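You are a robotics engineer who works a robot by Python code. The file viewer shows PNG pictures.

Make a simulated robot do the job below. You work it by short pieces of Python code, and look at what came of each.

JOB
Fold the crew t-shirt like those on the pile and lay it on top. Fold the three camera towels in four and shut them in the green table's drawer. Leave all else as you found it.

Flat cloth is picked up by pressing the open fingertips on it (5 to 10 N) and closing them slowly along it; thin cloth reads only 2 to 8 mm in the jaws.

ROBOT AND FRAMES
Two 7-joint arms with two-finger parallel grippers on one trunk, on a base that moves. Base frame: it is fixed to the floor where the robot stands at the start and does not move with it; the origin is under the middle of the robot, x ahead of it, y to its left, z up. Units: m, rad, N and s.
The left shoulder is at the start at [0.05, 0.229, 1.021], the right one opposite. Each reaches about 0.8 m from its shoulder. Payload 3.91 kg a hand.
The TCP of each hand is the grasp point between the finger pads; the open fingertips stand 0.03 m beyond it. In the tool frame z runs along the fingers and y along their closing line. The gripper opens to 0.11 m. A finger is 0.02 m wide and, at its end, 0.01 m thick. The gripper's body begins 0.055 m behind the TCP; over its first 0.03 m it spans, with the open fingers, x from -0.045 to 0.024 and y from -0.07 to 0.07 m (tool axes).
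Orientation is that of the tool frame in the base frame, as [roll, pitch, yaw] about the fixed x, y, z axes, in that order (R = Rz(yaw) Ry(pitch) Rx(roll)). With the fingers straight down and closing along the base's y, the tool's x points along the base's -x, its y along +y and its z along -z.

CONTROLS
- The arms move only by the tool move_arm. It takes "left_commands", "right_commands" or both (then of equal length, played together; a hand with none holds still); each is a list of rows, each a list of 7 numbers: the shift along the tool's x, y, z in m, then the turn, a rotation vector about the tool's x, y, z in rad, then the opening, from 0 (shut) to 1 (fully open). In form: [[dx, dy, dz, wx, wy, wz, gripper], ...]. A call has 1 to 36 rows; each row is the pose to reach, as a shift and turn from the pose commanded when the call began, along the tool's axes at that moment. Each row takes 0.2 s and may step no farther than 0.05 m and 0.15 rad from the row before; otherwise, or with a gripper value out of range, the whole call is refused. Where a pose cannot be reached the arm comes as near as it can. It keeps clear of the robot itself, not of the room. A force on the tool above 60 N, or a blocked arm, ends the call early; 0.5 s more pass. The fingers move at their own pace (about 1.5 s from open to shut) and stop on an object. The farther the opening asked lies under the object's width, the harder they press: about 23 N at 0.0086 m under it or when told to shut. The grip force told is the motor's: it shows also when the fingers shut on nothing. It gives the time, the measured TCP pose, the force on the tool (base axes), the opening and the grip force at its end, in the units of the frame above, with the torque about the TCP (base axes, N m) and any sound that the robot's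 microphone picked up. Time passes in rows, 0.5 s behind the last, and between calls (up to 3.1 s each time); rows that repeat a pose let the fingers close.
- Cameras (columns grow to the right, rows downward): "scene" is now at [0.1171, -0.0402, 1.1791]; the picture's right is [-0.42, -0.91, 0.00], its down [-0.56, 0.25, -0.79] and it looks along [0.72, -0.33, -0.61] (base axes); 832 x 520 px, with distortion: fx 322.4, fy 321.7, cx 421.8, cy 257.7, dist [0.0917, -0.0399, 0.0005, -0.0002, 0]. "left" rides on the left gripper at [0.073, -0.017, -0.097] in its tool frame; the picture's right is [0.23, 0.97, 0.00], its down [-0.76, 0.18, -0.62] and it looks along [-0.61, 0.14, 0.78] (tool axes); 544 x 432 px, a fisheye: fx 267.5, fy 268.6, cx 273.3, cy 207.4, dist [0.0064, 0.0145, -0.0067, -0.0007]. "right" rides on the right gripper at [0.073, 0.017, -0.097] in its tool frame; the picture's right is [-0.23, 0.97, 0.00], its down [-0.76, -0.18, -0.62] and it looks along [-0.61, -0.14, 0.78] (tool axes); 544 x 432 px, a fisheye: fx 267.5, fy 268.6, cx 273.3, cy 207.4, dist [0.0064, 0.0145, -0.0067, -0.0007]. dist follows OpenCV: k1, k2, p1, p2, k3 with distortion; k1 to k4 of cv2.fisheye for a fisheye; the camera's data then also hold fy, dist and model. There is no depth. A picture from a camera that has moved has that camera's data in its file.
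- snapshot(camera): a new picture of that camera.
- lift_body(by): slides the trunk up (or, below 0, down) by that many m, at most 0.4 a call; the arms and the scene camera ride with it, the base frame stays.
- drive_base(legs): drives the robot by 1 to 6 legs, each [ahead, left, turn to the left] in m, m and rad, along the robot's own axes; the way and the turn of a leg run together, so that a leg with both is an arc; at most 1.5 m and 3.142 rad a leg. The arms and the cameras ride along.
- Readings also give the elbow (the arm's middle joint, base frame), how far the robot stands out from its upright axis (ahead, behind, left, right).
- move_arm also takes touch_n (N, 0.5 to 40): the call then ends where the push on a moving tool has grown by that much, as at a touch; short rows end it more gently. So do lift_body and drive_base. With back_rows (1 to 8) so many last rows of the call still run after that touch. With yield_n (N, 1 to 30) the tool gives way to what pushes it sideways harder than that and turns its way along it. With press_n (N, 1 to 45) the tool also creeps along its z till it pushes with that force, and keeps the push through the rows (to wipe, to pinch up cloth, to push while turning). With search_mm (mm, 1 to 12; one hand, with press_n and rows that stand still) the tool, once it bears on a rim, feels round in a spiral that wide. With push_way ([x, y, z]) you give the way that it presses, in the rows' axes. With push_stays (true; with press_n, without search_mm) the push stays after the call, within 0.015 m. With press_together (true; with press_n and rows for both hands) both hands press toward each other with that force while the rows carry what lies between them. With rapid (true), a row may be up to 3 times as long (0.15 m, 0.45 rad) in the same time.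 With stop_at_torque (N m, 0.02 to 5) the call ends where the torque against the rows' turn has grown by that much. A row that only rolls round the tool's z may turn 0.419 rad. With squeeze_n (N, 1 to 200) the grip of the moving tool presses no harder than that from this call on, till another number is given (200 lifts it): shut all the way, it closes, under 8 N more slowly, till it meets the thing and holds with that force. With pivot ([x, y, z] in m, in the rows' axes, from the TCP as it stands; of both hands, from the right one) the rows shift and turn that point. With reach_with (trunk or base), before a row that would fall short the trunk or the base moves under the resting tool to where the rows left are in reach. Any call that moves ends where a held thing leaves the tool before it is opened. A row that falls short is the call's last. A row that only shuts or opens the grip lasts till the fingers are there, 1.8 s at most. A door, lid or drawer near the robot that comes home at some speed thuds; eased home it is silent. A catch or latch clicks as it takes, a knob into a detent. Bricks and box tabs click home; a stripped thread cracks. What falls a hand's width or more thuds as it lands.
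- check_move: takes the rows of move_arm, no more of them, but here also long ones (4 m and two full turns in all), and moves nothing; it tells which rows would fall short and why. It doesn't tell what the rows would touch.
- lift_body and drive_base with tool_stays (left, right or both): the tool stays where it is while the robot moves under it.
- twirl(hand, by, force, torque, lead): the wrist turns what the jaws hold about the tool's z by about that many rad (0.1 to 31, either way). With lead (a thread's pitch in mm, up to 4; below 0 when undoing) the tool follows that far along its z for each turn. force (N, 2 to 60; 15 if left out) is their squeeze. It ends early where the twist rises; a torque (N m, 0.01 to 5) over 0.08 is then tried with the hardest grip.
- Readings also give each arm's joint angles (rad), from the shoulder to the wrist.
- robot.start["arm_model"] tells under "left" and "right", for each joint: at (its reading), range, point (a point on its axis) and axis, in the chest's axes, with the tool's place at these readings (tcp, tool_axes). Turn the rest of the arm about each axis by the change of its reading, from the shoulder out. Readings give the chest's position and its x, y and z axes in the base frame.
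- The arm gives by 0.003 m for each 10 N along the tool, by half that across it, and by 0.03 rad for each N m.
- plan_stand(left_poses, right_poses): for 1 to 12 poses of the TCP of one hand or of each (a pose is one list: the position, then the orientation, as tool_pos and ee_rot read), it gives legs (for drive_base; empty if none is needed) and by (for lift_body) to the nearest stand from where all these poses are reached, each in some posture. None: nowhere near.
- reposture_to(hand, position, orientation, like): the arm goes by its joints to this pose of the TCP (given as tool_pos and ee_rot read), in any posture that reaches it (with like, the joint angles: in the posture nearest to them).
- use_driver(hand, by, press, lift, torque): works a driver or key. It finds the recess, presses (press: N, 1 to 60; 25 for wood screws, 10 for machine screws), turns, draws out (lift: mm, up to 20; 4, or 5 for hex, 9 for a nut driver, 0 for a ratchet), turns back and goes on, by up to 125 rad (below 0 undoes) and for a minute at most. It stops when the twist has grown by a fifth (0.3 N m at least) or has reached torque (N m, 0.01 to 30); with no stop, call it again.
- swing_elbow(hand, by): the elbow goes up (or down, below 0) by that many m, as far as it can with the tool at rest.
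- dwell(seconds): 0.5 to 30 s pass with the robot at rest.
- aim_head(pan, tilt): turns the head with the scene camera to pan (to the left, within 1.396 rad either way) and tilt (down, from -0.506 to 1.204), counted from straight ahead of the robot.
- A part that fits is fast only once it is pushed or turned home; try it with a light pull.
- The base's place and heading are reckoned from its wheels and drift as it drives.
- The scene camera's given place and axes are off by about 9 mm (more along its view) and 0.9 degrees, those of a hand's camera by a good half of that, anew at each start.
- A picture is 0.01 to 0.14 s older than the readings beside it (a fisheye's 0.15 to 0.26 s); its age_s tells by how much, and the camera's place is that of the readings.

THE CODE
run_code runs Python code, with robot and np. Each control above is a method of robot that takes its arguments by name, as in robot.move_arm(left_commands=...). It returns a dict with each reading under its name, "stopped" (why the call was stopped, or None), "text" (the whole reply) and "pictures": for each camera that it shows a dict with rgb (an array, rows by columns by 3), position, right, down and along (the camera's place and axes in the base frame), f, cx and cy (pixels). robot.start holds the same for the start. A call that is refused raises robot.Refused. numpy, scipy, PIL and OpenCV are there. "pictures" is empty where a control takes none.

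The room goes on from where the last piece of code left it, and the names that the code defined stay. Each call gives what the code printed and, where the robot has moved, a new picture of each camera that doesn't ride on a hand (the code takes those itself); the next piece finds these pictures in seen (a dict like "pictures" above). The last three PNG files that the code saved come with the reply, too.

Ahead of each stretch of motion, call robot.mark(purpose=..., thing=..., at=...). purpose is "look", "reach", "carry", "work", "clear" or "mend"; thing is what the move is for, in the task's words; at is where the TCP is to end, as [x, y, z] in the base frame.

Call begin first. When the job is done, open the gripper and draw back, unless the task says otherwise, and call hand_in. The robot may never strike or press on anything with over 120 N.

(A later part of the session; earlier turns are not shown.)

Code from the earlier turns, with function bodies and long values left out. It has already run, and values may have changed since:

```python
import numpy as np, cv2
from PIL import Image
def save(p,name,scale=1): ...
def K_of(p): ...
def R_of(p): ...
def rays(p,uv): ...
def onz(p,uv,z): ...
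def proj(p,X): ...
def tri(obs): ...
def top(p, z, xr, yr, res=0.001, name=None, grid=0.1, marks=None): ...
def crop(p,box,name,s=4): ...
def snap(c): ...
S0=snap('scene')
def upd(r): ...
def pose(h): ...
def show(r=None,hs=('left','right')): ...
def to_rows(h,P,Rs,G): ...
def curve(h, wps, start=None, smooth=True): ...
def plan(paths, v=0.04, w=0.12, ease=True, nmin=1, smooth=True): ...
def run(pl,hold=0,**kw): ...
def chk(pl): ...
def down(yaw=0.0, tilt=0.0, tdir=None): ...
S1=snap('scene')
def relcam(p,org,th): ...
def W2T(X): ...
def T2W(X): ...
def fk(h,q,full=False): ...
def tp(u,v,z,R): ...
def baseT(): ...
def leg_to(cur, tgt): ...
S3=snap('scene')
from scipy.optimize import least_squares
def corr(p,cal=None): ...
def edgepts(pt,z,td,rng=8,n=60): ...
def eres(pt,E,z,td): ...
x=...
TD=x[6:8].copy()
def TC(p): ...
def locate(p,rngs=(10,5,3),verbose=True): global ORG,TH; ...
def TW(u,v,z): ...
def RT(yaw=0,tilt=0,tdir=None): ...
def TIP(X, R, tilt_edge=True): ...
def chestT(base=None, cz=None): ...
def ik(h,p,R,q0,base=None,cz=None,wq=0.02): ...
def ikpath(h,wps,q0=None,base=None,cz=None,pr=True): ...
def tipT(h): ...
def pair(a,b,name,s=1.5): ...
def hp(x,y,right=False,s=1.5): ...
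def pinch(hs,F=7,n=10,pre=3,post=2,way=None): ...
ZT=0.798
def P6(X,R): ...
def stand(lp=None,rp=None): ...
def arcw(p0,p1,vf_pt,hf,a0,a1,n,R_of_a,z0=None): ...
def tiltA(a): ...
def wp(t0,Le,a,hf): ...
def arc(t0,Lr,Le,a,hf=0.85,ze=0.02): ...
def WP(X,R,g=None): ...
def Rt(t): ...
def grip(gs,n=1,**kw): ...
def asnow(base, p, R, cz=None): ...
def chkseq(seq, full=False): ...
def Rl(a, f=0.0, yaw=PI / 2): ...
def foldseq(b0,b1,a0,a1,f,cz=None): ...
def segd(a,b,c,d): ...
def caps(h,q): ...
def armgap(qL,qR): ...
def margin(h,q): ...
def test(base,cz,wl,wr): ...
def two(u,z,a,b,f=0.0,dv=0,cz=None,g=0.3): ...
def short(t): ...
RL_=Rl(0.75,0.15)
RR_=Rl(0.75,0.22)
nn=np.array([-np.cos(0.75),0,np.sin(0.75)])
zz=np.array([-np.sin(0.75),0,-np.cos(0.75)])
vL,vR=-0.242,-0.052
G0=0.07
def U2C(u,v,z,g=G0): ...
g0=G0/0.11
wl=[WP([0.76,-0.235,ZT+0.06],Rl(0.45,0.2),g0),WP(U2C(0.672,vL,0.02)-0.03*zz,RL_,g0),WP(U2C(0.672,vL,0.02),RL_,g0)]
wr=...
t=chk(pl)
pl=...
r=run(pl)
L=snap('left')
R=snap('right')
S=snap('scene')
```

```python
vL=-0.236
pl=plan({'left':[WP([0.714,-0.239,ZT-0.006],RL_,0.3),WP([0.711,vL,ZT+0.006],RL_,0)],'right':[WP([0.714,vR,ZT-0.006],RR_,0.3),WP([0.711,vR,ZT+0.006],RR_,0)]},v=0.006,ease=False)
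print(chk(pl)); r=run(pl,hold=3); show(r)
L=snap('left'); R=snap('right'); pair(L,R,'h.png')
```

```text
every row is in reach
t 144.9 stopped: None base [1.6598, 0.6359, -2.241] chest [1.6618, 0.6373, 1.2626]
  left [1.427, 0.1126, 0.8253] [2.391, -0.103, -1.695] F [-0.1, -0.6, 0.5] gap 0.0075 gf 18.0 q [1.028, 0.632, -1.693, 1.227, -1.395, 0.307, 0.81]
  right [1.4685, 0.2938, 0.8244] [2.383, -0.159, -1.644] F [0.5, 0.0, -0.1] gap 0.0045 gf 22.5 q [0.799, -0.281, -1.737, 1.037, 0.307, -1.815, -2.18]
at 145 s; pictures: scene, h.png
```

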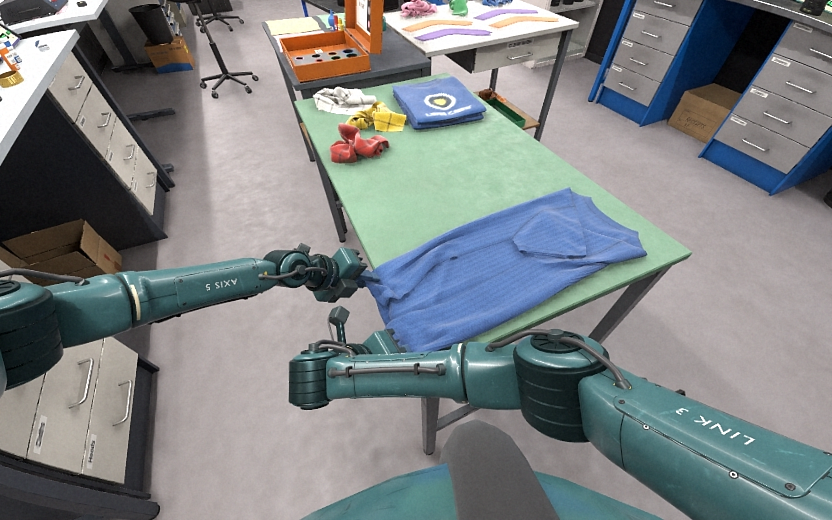

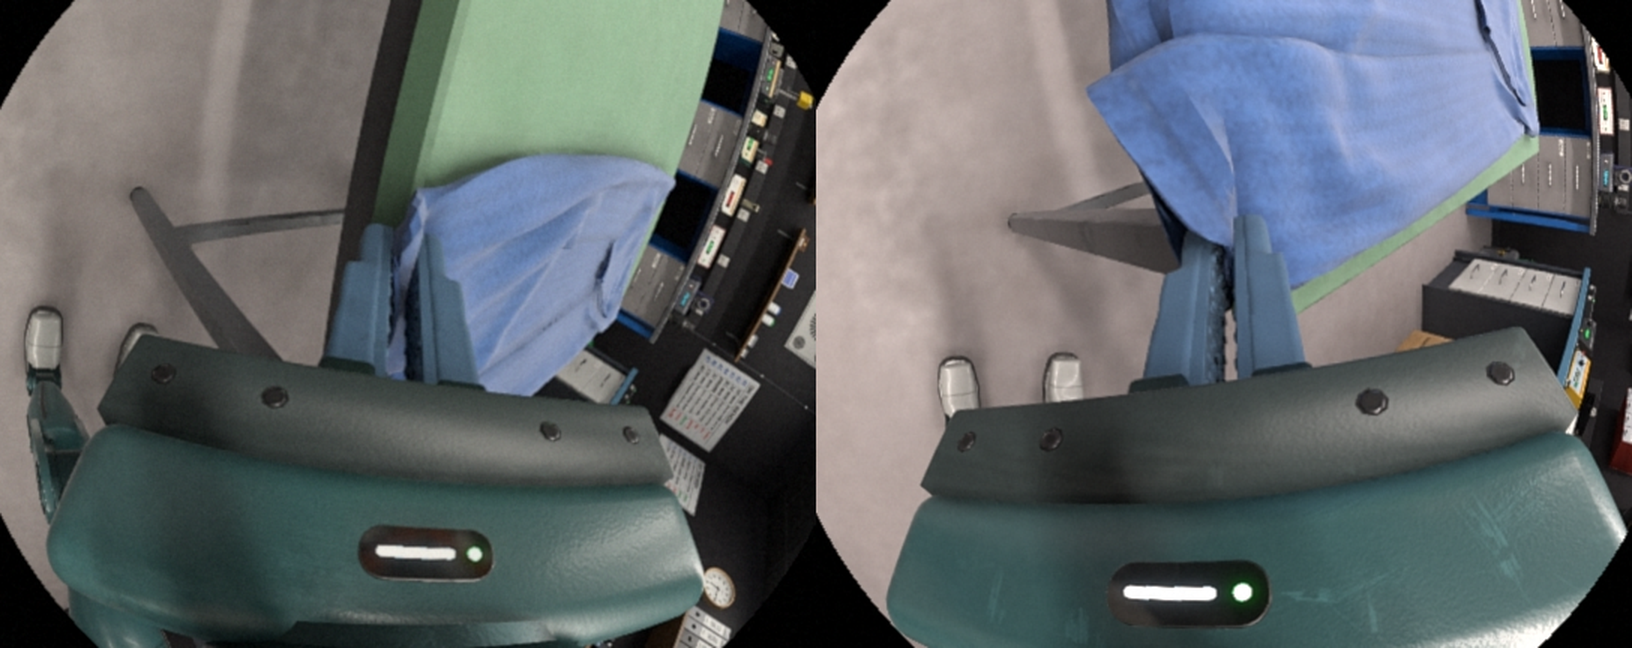

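```python
hd=baseT()[2]
def two2(u,z,a,b,dv=0,g=0): return (b,None,WP([u,vL+dv,ZT+z],Rl(a,0.17),g),WP([u,vR+dv,ZT+z],Rl(a,0.22),g))
b0=baseT(); bm=[0.515,0.332,hd]; b1=[0.17,0.317,hd]
seq=[two2(0.67,0.07,0.5,b0),two2(0.595,0.165,0.15,b0),two2(0.595,0.165,0.15,[0.68,0.33,hd]),two2(0.595,0.165,0.15,bm),two2(0.25,0.165,0.15,b1,-0.015),two2(0.17,0.10,-0.15,b1,-0.025),two2(0.12,0.03,-0.45,b1,-0.03),two2(0.07,0.035,-0.4,b1,-0.03)]
t=chkseq(seq); print(t)
if t.startswith('every'):
    robot.mark(purpose='work',thing='crew t-shirt: fold the hem up to the collar',at=list(seq[6][2][0]))
    pl=plan({'left':[s_[2] for s_ in seq[:2]],'right':[s_[3] for s_ in seq[:2]]},v=0.028); r=run(pl); show(r)
    r=upd(robot.drive_base(legs=[leg_to(baseT(),bm)],tool_stays='both')); show(r)
    S=snap('scene'); locate(S); print(tipT('left'),tipT('right'))
    pair(snap('left'),snap('right'),'h.png')
```

```text
right hand would fall short: row 4, 5 (row 4: joint 2 at its end (1 is at the shoulder); short by 0.038 m and 0.0 rad; another posture of the arm reaches the last pose; with reach_with the robot looks for a place from which the rows are in reach)
at 145 s; pictures: scene
```

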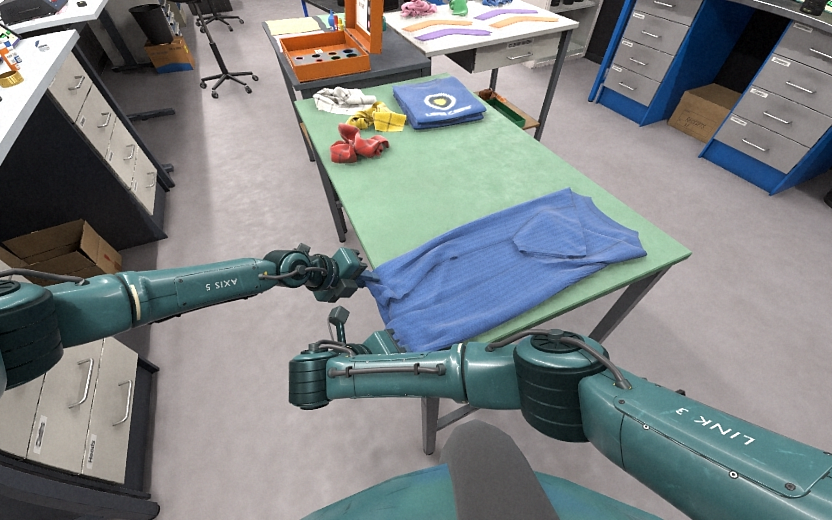

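```python
for am,um in [(0.0,0.515),(-0.1,0.515),(-0.1,0.54),(-0.15,0.56)]:
    bm=[um,0.332,hd]; b1=[um-0.345,0.317,hd]
    seq=[two2(0.67,0.07,0.45,b0),two2(0.595,0.165,am,b0),two2(0.595,0.165,am,[0.68,0.33,hd]),two2(0.595,0.165,am,bm),two2(0.25,0.165,am,b1,-0.015),two2(0.17,0.10,-0.25,b1,-0.025),two2(0.12,0.03,-0.45,b1,-0.03),two2(0.07,0.035,-0.4,b1,-0.03)]
    t=chkseq(seq); print(am,um,short(t))
    if t.startswith('every'): break
if t.startswith('every'):
    robot.mark(purpose='work',thing='crew t-shirt: fold the hem up to the collar',at=list(seq[6][2][0]))
    pl=plan({'left':[s_[2] for s_ in seq[:2]],'right':[s_[3] for s_ in seq[:2]]},v=0.028); r=run(pl); show(r)
    r=upd(robot.drive_base(legs=[leg_to(baseT(),bm)],tool_stays='both')); show(r)
    S=snap('scene'); locate(S); print(tipT('left'),tipT('right'))
    pair(snap('left'),snap('right'),'h.png')
```

```text
0.0 0.515 right : row 4, 5 (row 4: the arm would meet the robot's body
-0.1 0.515 every row is in reach
t 147.5 stopped: None base [1.6599, 0.6359, -2.241] chest [1.6621, 0.6368, 1.2628]
  left [1.2903, 0.1445, 0.9927] [-3.042, -0.166, -1.812] F [0.0, -0.1, -0.1] gap 0.007 gf 17.1 q [1.496, -0.209, -1.902, 0.445, -1.511, 1.382, 1.119]
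  right [1.3313, 0.3255, 0.9924] [-3.04, -0.22, -1.815] F [-0.1, 0.2, -0.4] gap 0.0043 gf 22.8 q [0.918, 0.471, -1.049, 1.84, 0.981, -1.637, -2.459]
t 153.7 stopped: None base [1.386, 0.7039, -2.247] chest [1.3864, 0.7031, 1.2637]
  left [1.2901, 0.1458, 0.9922] [-3.04, -0.171, -1.813] F [-0.2, -0.1, 0.1] gap 0.007 gf 17.1 q [1.738, 0.792, -2.077, 1.696, -1.698, 1.234, 1.37]
  right [1.3306, 0.3272, 0.9918] [-3.033, -0.22, -1.817] F [-0.2, 0.1, -0.2] gap 0.0043 gf 23.4 q [0.922, -0.253, -1.314, 1.538, 0.73, -1.716, -2.032]
edges [23, 7, 38, 50] res 0.16 baseT [ 0.561  0.336 -2.023] -> [ 0.556  0.338 -2.021]
[ 0.59066005 -0.23204196  0.96278997] [ 0.58966932 -0.04762477  0.96269553]
at 154 s; pictures: scene, h.png
```

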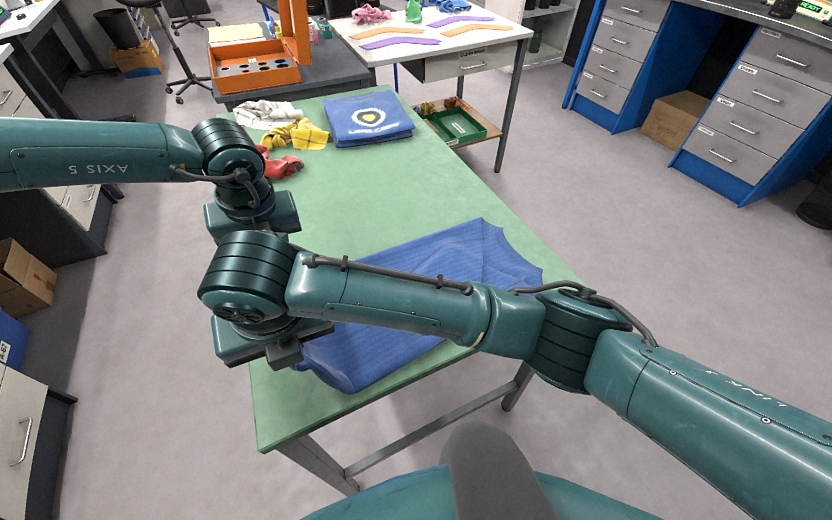

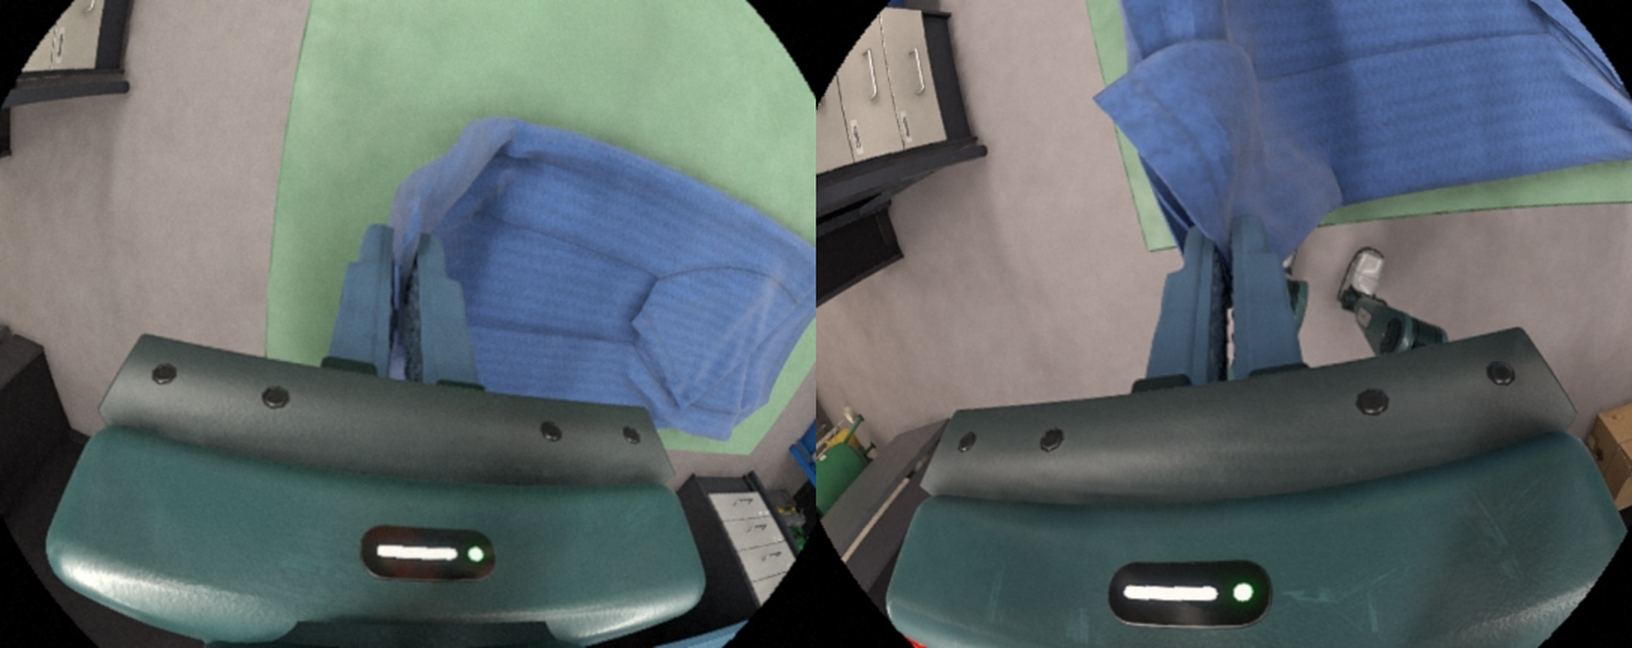

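```python
print(r['text'][:200])
b=baseT(); hd=b[2]; b1=[b[0]-0.35,0.318,hd]
seq=[two2(0.24,0.165,-0.1,b1,-0.016),two2(0.17,0.10,-0.25,b1,-0.025),two2(0.12,0.03,-0.45,b1,-0.03),two2(0.07,0.035,-0.35,b1,-0.03)]
print(chkseq(seq))
r=upd(robot.drive_base(legs=[leg_to(b,b1)])); show(r)
S=snap('scene'); locate(S); print(tipT('left'),tipT('right'))
L=snap('left'); R=snap('right'); pair(L,R,'h.png')
a=top(TC(L),ZT+0.006,(-0.02,0.5),(-0.4,0.05),0.00075,grid=0.05); b=top(TC(R),ZT+0.006,(-0.02,0.5),(-0.4,0.05),0.00075,grid=0.05)
Image.fromarray(np.hstack([a,b])).save('t.png')
```

```text
t: 153.7
left_tool_pos: [1.2901, 0.1458, 0.9922]
left_ee_rot: [-3.04, -0.171, -1.813]
left_contact_force: [-0.2, -0.1, 0.1]
left_moment: [0.05, 0.01, 0.01]
left_finger_gap: 0.007
left_gripper_force: 1
every row is in reach
t 157.6 stopped: None base [1.0445, 0.7592, -2.236] chest [1.0408, 0.7609, 1.2638]
  left [0.9471, 0.2033, 0.9922] [-3.04, -0.171, -1.808] F [0.1, -0.5, 0.1] gap 0.007 gf 17.1 q [1.738, 0.792, -2.077, 1.696, -1.698, 1.234, 1.37]
  right [0.9871, 0.3849, 0.9917] [-3.033, -0.22, -1.812] F [0.0, 0.1, -0.3] gap 0.0043 gf 23.4 q [0.922, -0.253, -1.314, 1.538, 0.73, -1.716, -2.032]
edges [35, 36, 30, 50] res 0.24 baseT [ 0.211  0.316 -2.01 ] -> [ 0.211  0.314 -2.012]
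[ 0.24280833 -0.25441527  0.96278997] [ 0.24166338 -0.06991164  0.96259553]
at 158 s; pictures: scene, h.png, t.png
```

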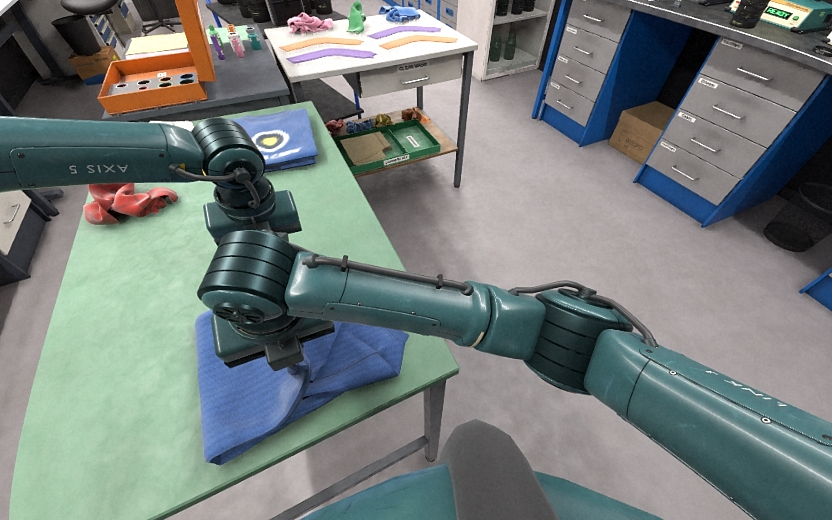

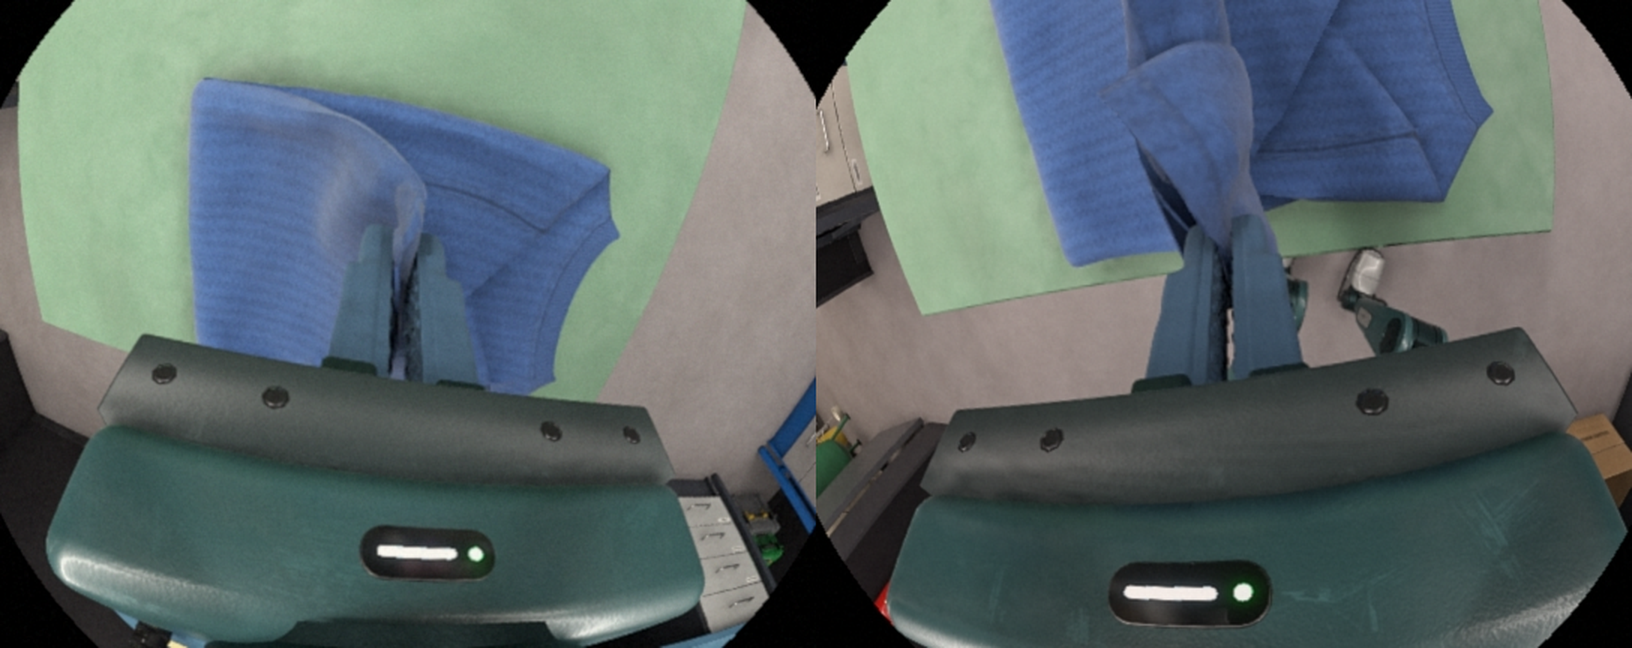

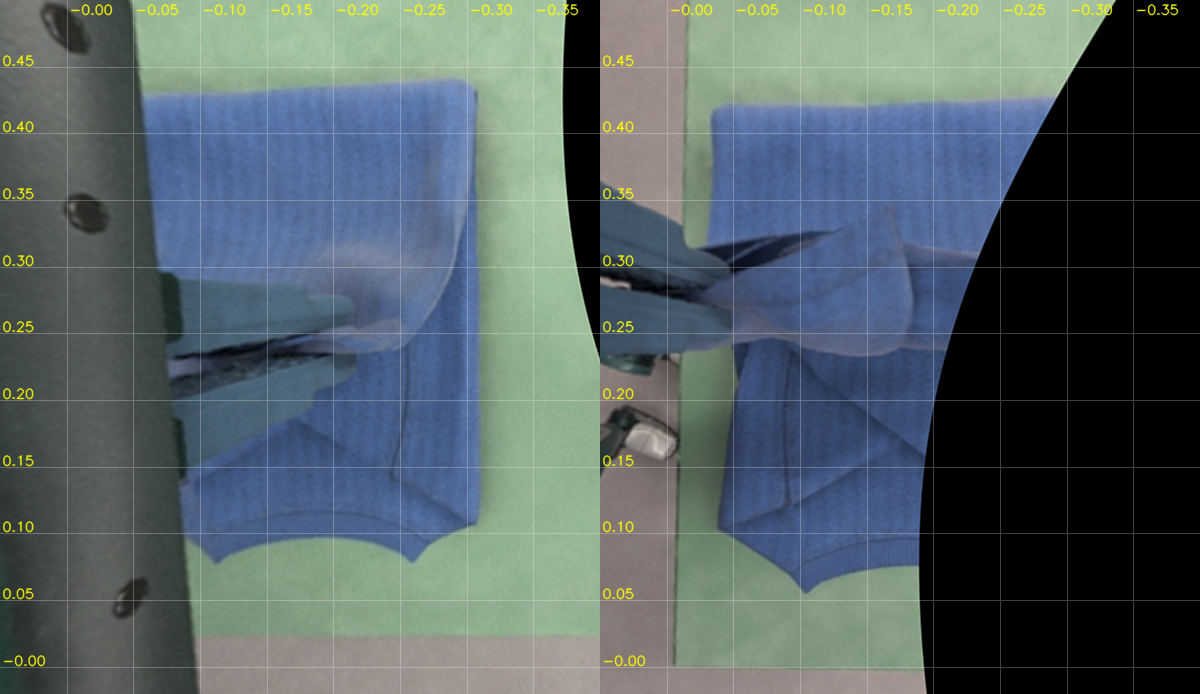

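```python
b1=baseT()
seq=[two2(0.18,0.105,-0.25,b1,-0.024),two2(0.14,0.055,-0.42,b1,-0.027),two2(0.125,0.028,-0.52,b1,-0.028)]
pl=plan({'left':[s_[2] for s_ in seq],'right':[s_[3] for s_ in seq]},v=0.022); t=chk(pl); print(t)
if t.startswith('every'):
    r=run(pl); show(r); print(tipT('left'),tipT('right'))
    S=snap('scene'); L=snap('left'); R=snap('right'); pair(L,R,'h.png')
    top(TC(S),ZT+0.012,(-0.02,0.5),(-0.45,0.05),0.0006,'t.png',grid=0.05)
```

```text
every row is in reach
t 161.2 stopped: None base [1.0443, 0.7592, -2.236] chest [1.041, 0.7609, 1.2638]
  left [0.819, 0.2226, 0.8518] [-2.615, -0.149, -1.878] F [0.7, -0.4, 0.5] gap 0.0067 gf 17.2 q [1.253, -0.084, -2.129, 0.482, -1.658, 1.428, 1.108]
  right [0.8596, 0.404, 0.8517] [-2.614, -0.195, -1.906] F [-0.1, -0.2, 0.0] gap 0.0043 gf 23.3 q [0.651, 0.23, -1.18, 1.503, 0.972, -1.096, -2.513]
[ 0.12535036 -0.26400501  0.82615163] [ 0.12441849 -0.07969604  0.82627061]
at 161 s; pictures: scene, h.png, t.png
```

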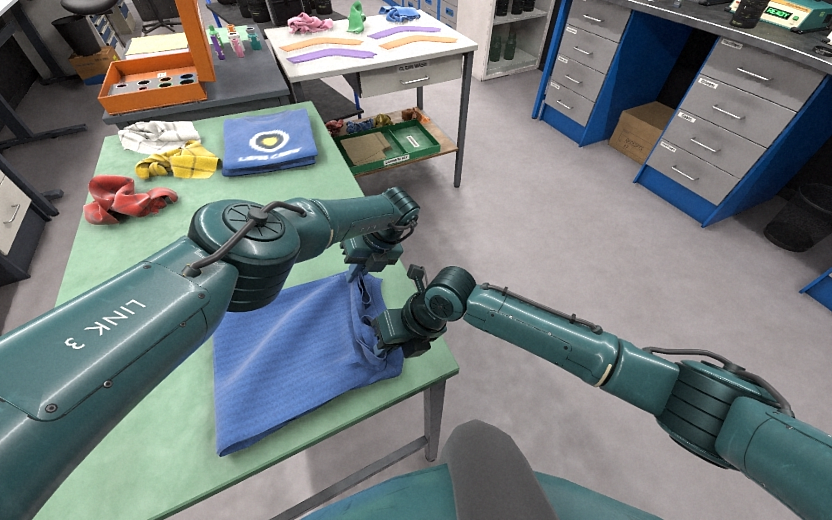

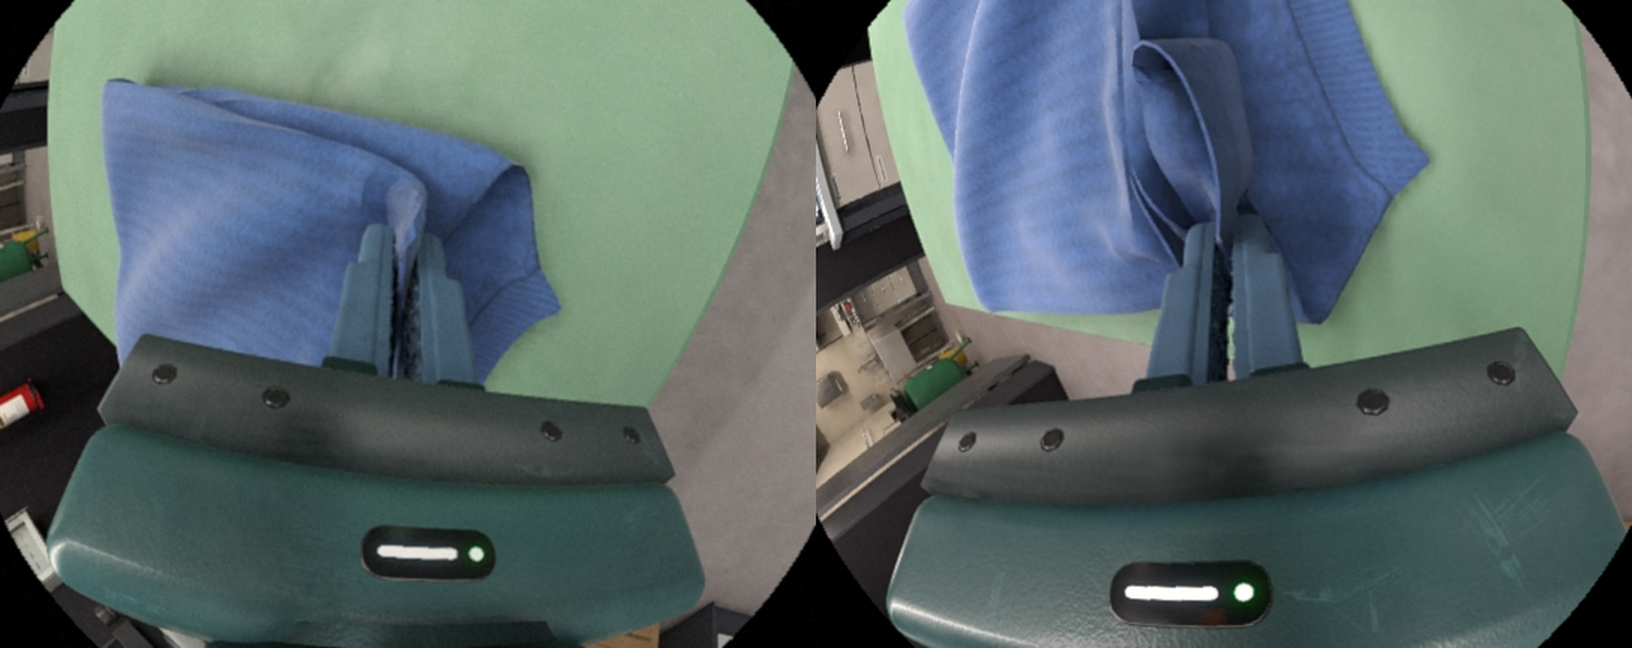

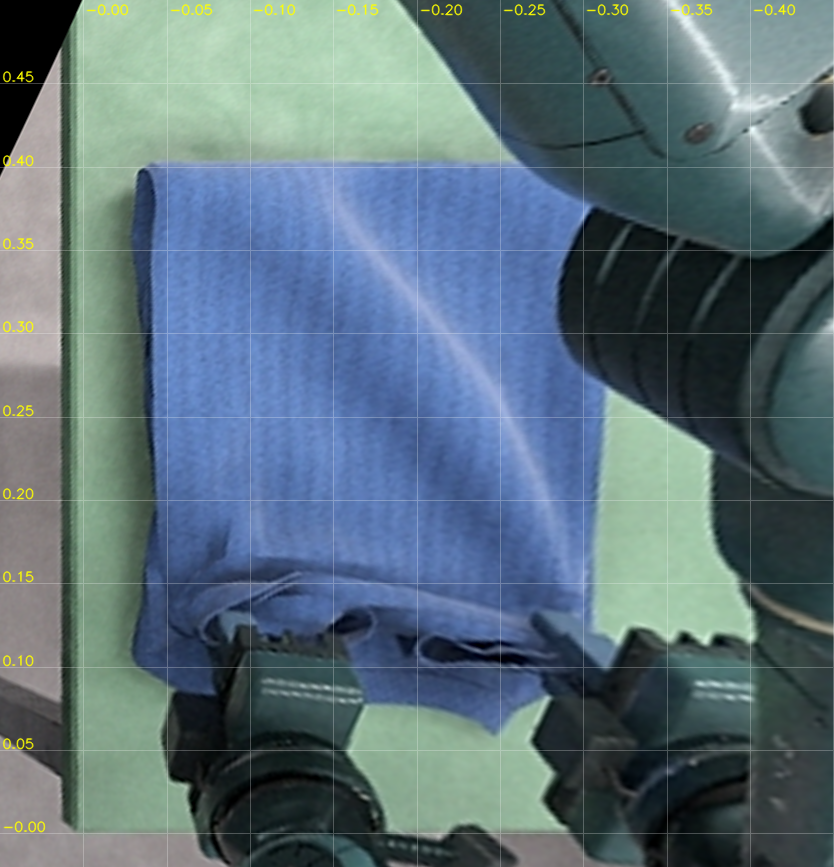

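```python
robot.mark(purpose='clear',thing='crew t-shirt',at=list(two2(0.03,0.06,0,b1,-0.028)[2][0]))
r=grip({'left':0.25,'right':0.25})
seq=[two2(0.11,0.03,-0.3,b1,-0.02,0.25),two2(0.08,0.029,-0.1,b1,-0.01,0.25),two2(0.05,0.032,0.0,b1,0,0.25),two2(0.02,0.07,0.1,b1,0.0,0.25)]
pl=plan({'left':[s_[2] for s_ in seq],'right':[s_[3] for s_ in seq]},v=0.016); t=chk(pl); print(t)
if t.startswith('every'):
    r=run(pl); show(r); print(tipT('left'),tipT('right'))
S=snap('scene'); L=snap('left'); R=snap('right'); pair(L,R,'h.png')
top(TC(S),ZT+0.012,(-0.02,0.5),(-0.45,0.05),0.0006,'t.png',grid=0.05)
```

```text
every row is in reach
t 168.8 stopped: None base [1.0443, 0.7592, -2.236] chest [1.0408, 0.7609, 1.2641]
  left [0.7396, 0.27, 0.8979] [3.044, -0.169, -1.778] F [0.2, -0.4, -0.1] gap 0.0278 gf 0.1 q [1.426, 0.199, -1.97, 1.096, -1.674, 1.002, 1.447]
  right [0.7809, 0.4492, 0.8977] [3.042, -0.217, -1.773] F [0.0, 0.2, 0.0] gap 0.0272 gf 0.0 q [0.84, 0.297, -1.34, 1.758, 0.653, -1.607, -2.271]
[ 0.01986566 -0.23538984  0.86846811] [ 0.02035361 -0.05291312  0.86854874]
at 169 s; pictures: scene, h.png, t.png
```

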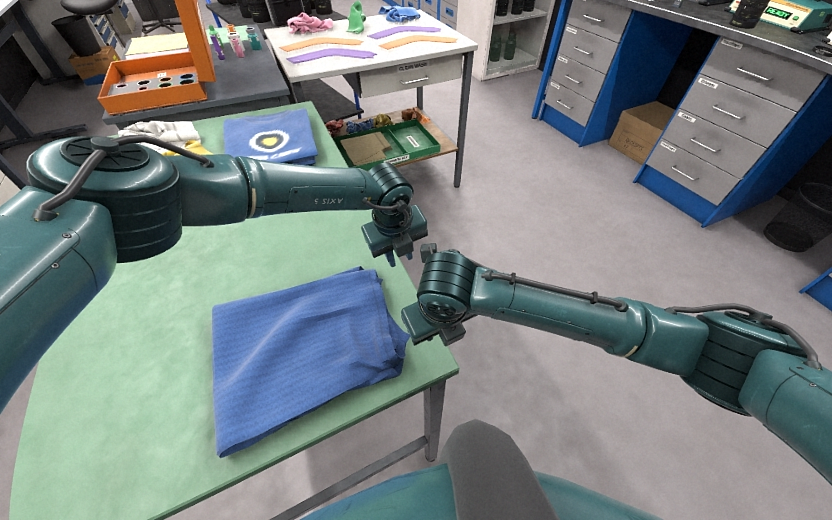

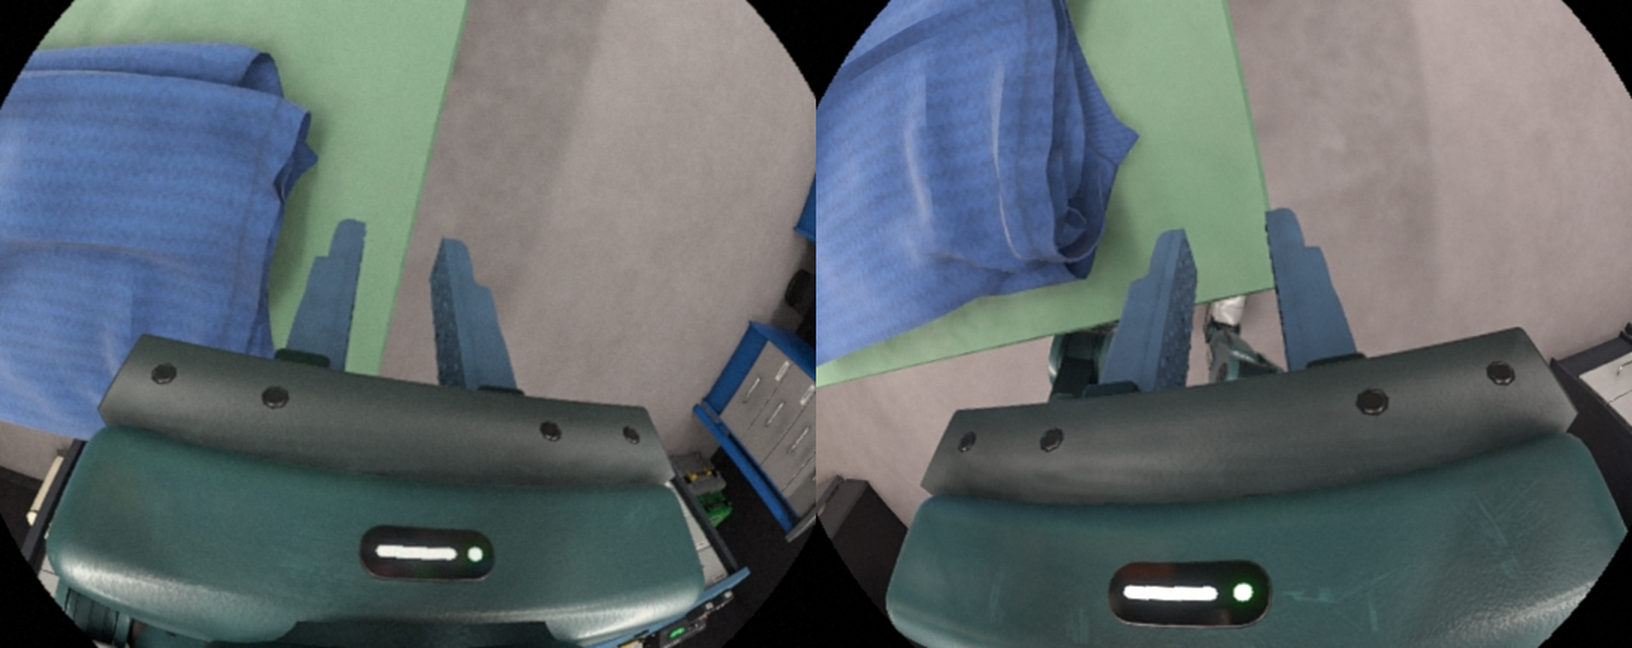

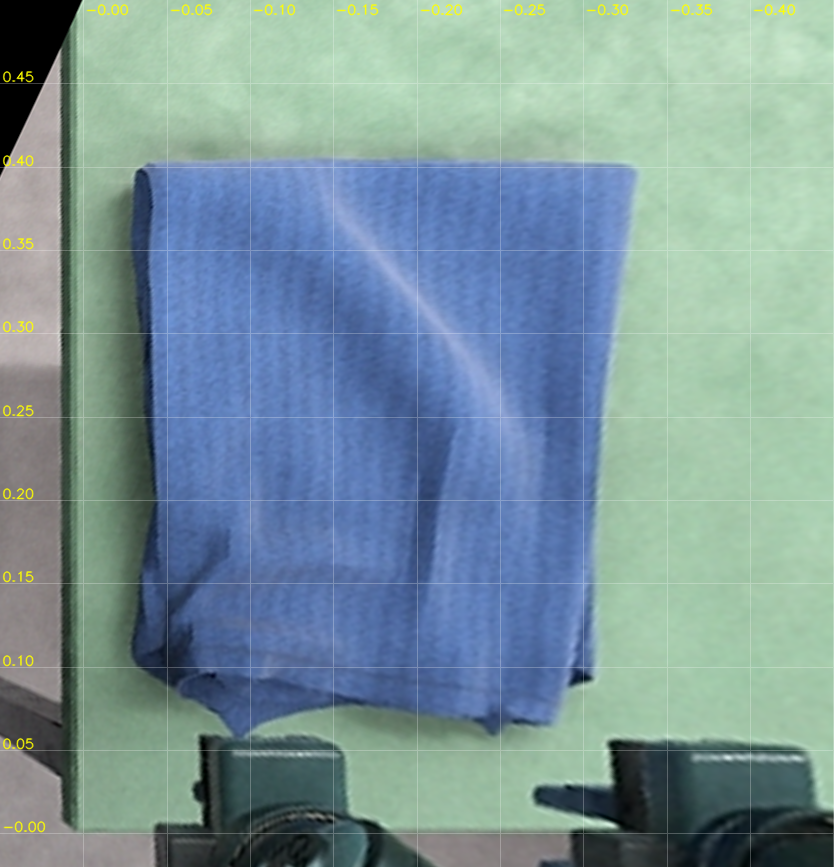

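```python
S5=TC(S)
robot.mark(purpose='reach',thing='folded crew t-shirt, open end',at=list(T2W([0.12,-0.075,ZT+0.03])))
lg=leg_to(baseT(),[-0.47,-0.19,np.radians(-10)]); print(lg)
r=upd(robot.drive_base(legs=[lg])); show(r)
S=snap('scene'); locate(S,(20,10,5,3)); print(tipT('left'),tipT('right'))
S6=TC(S); save(S,'s.png',2)
top(S6,ZT+0.012,(-0.1,0.75),(-1.35,0.05),0.001,'t.png')
```

```text
[0.15591642212551018, -0.9672345553168563, 1.8376282252197402]
t 177.7 stopped: None base [0.2529, 0.405, -0.314] chest [0.2508, 0.4054, 1.264]
  left [0.8157, 0.2915, 0.8979] [3.044, -0.169, 0.145] F [0.4, 0.2, 0.4] gap 0.0278 gf 0.1 q [1.426, 0.199, -1.969, 1.094, -1.674, 1.004, 1.447]
  right [0.6325, 0.2684, 0.8973] [3.042, -0.216, 0.149] F [-0.2, -0.2, 0.1] gap 0.0272 gf 0.0 q [0.838, 0.297, -1.34, 1.758, 0.653, -1.606, -2.271]
edges [40, 41, 24, 40] res 0.49 baseT [-0.482 -0.207 -0.09 ] -> [-0.485 -0.197 -0.166]
[ 0.09412109 -0.22724283  0.86846811] [-0.08233091 -0.2767381   0.86814233]
at 178 s; pictures: scene, s.png, t.png
```

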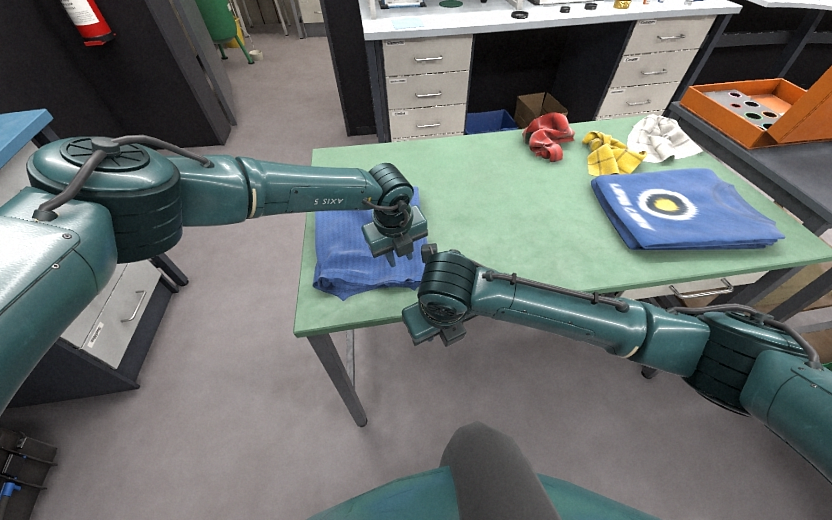

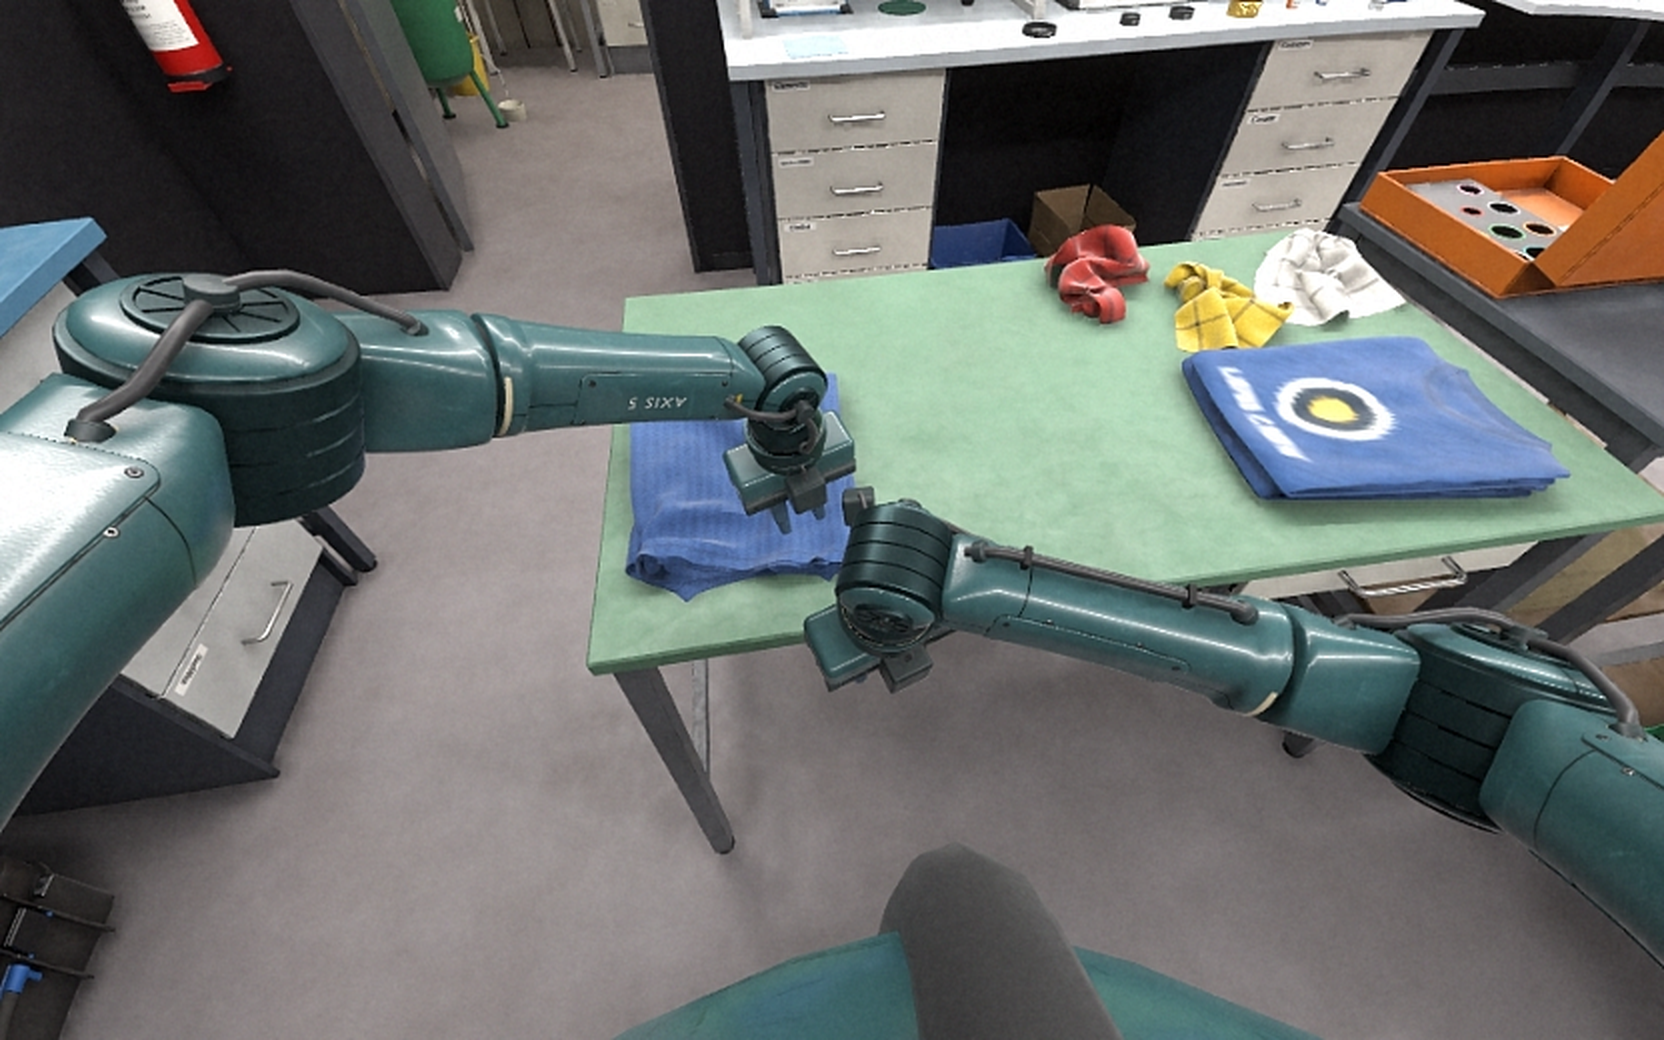

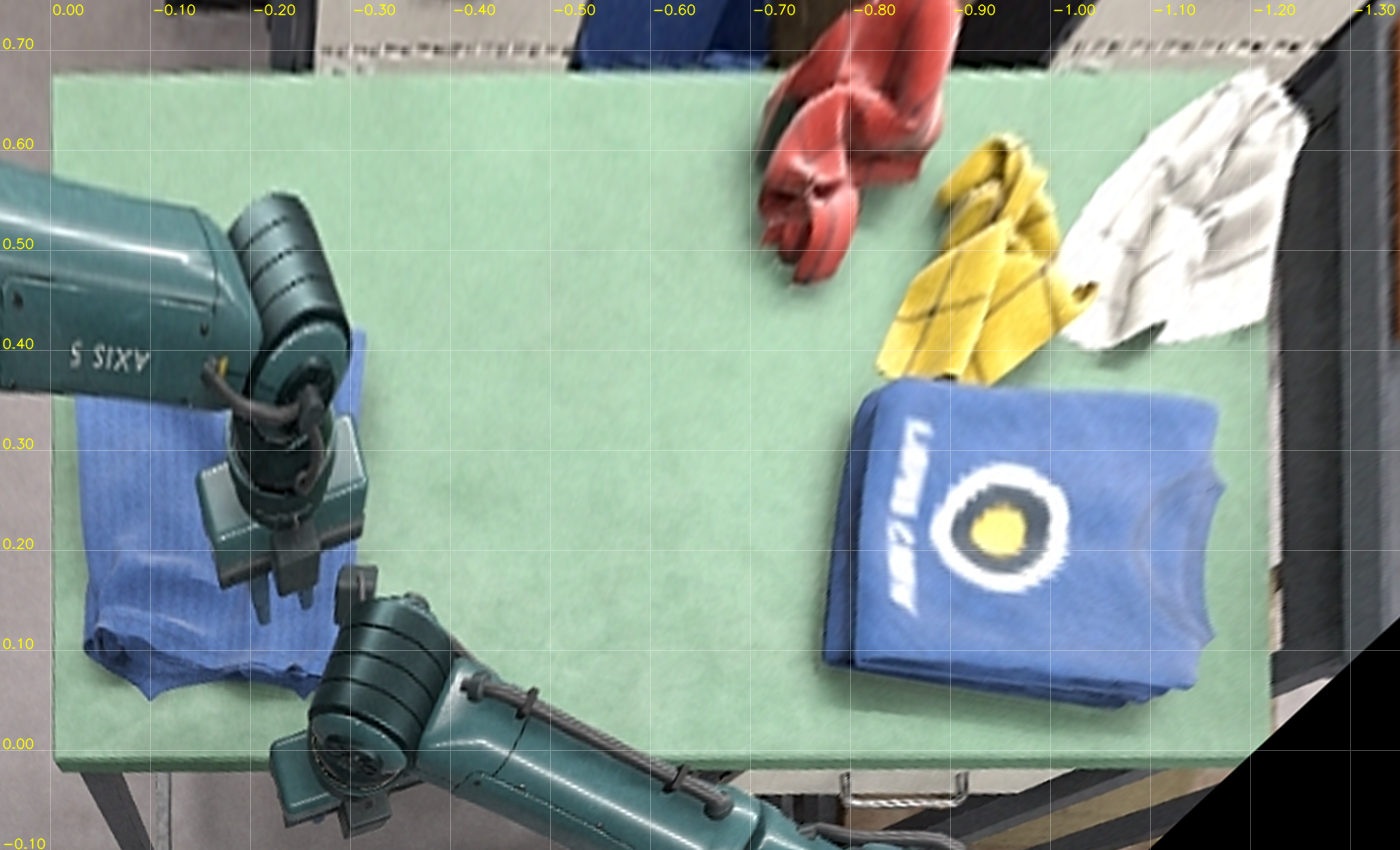

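```python
def locpic(p,y,rngs=(10,5,3)):
    y=np.array(y,float); y0=y.copy()
    for rng in rngs:
        E=edgepts(relcam(corr(p),y[:2],y[2]),ZT,TD,rng)
        y=least_squares(lambda y: np.r_[eres(relcam(corr(p),y[:2],y[2]),E,ZT,TD),(y-y0)/0.05],y,loss='soft_l1',f_scale=0.5).x
    return relcam(corr(p),y[:2],y[2])
T1=locpic(S1,x[9:12]); T0=locpic(S0,x[9:12]); T3=locpic(S3,x[12:15])
def P(t): print(t[0].round(3),np.round(t[1],3))
print('logo'); P(tri([(T1,(455.5,247.5)),(T3,(506,106.5)),(S6,(665,204)),(S5,(269,141))]))
print('handle'); P(tri([(T1,(473,326)),(S6,(680,297.5)),(T0,(481.5,261))])); P(tri([(T1,(518,318)),(S6,(733,290.5)),(T0,(534,251.5))]))
print('handle feet'); P(tri([(T1,(468,317.5)),(S6,(672,287)),(T0,(475.5,252))])); P(tri([(T1,(512.5,309)),(S6,(722.5,279)),(T0,(528,244))]))
print('case near-left hinge bottom'); P(tri([(T1,(536,202)),(S6,(748,149)),(T0,(553,130))]))
print('lid top left'); P(tri([(T1,(577,93.5)),(T1,(577,93.5)),(T0,(600,-3))]))
for z in (0.83,0.84,0.85):
    print(z,onz(S6,[(598,176),(710.5,168),(785,237),(642,248)],z)[:,:2].round(3).tolist())
print(onz(S6,[(591,181),(630,249),(765,247)],ZT+0.008)[:,:2].round(3).tolist())
print('floor',onz(T1,[(522.5,416),(566,409)],0).round(3).tolist(),'shelf',[onz(T1,[(587,371),(700,519)],z)[:,:2].round(2).tolist() for z in (0.2,0.3)])
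P(tri([(T1,(587,371)),(T0,(609,329))]))
P(tri([(T1,(583,257)),(T0,(612,173)),(S6,(831,232))]))
top(S6,0.84,(-0.05,0.45),(-1.25,-0.7),0.0005,'t2.png',grid=0.05)
```

```text
logo
[ 0.198 -0.92   0.832] [0.001 0.002 0.002 0.001]
handle
[ 0.011 -0.918  0.686] [0.002 0.001 0.001]
[ 0.007 -1.052  0.691] [0.001 0.001 0.001]
handle feet
[ 0.039 -0.913  0.693] [0.001 0.    0.001]
[ 0.044 -1.056  0.688] [0.001 0.001 0.001]
case near-left hinge bottom
[ 0.358 -1.269  0.853] [0.002 0.001 0.002]
lid top left
[ 0.488 -1.409  1.158] [0.003 0.003 0.006]
0.83 [[0.345, -0.824], [0.321, -1.139], [0.049, -1.111], [0.07, -0.782]]
0.84 [[0.332, -0.813], [0.309, -1.123], [0.042, -1.095], [0.063, -0.771]]
0.85 [[0.32, -0.802], [0.297, -1.106], [0.035, -1.079], [0.055, -0.761]]
[[0.356, -0.819], [0.09, -0.777], [0.046, -1.078]]
floor [[0.028, -1.21, 0.0], [0.013, -1.407, 0.0]] shelf [[[0.05, -1.47], [-0.44, -1.48]], [[0.0, -1.4], [-0.45, -1.41]]]
[-0.004 -1.391  0.318] [0. 0.]
[ 0.046 -1.23   0.845] [0.007 0.008 0.012]
at 178 s; pictures: t2.png
```

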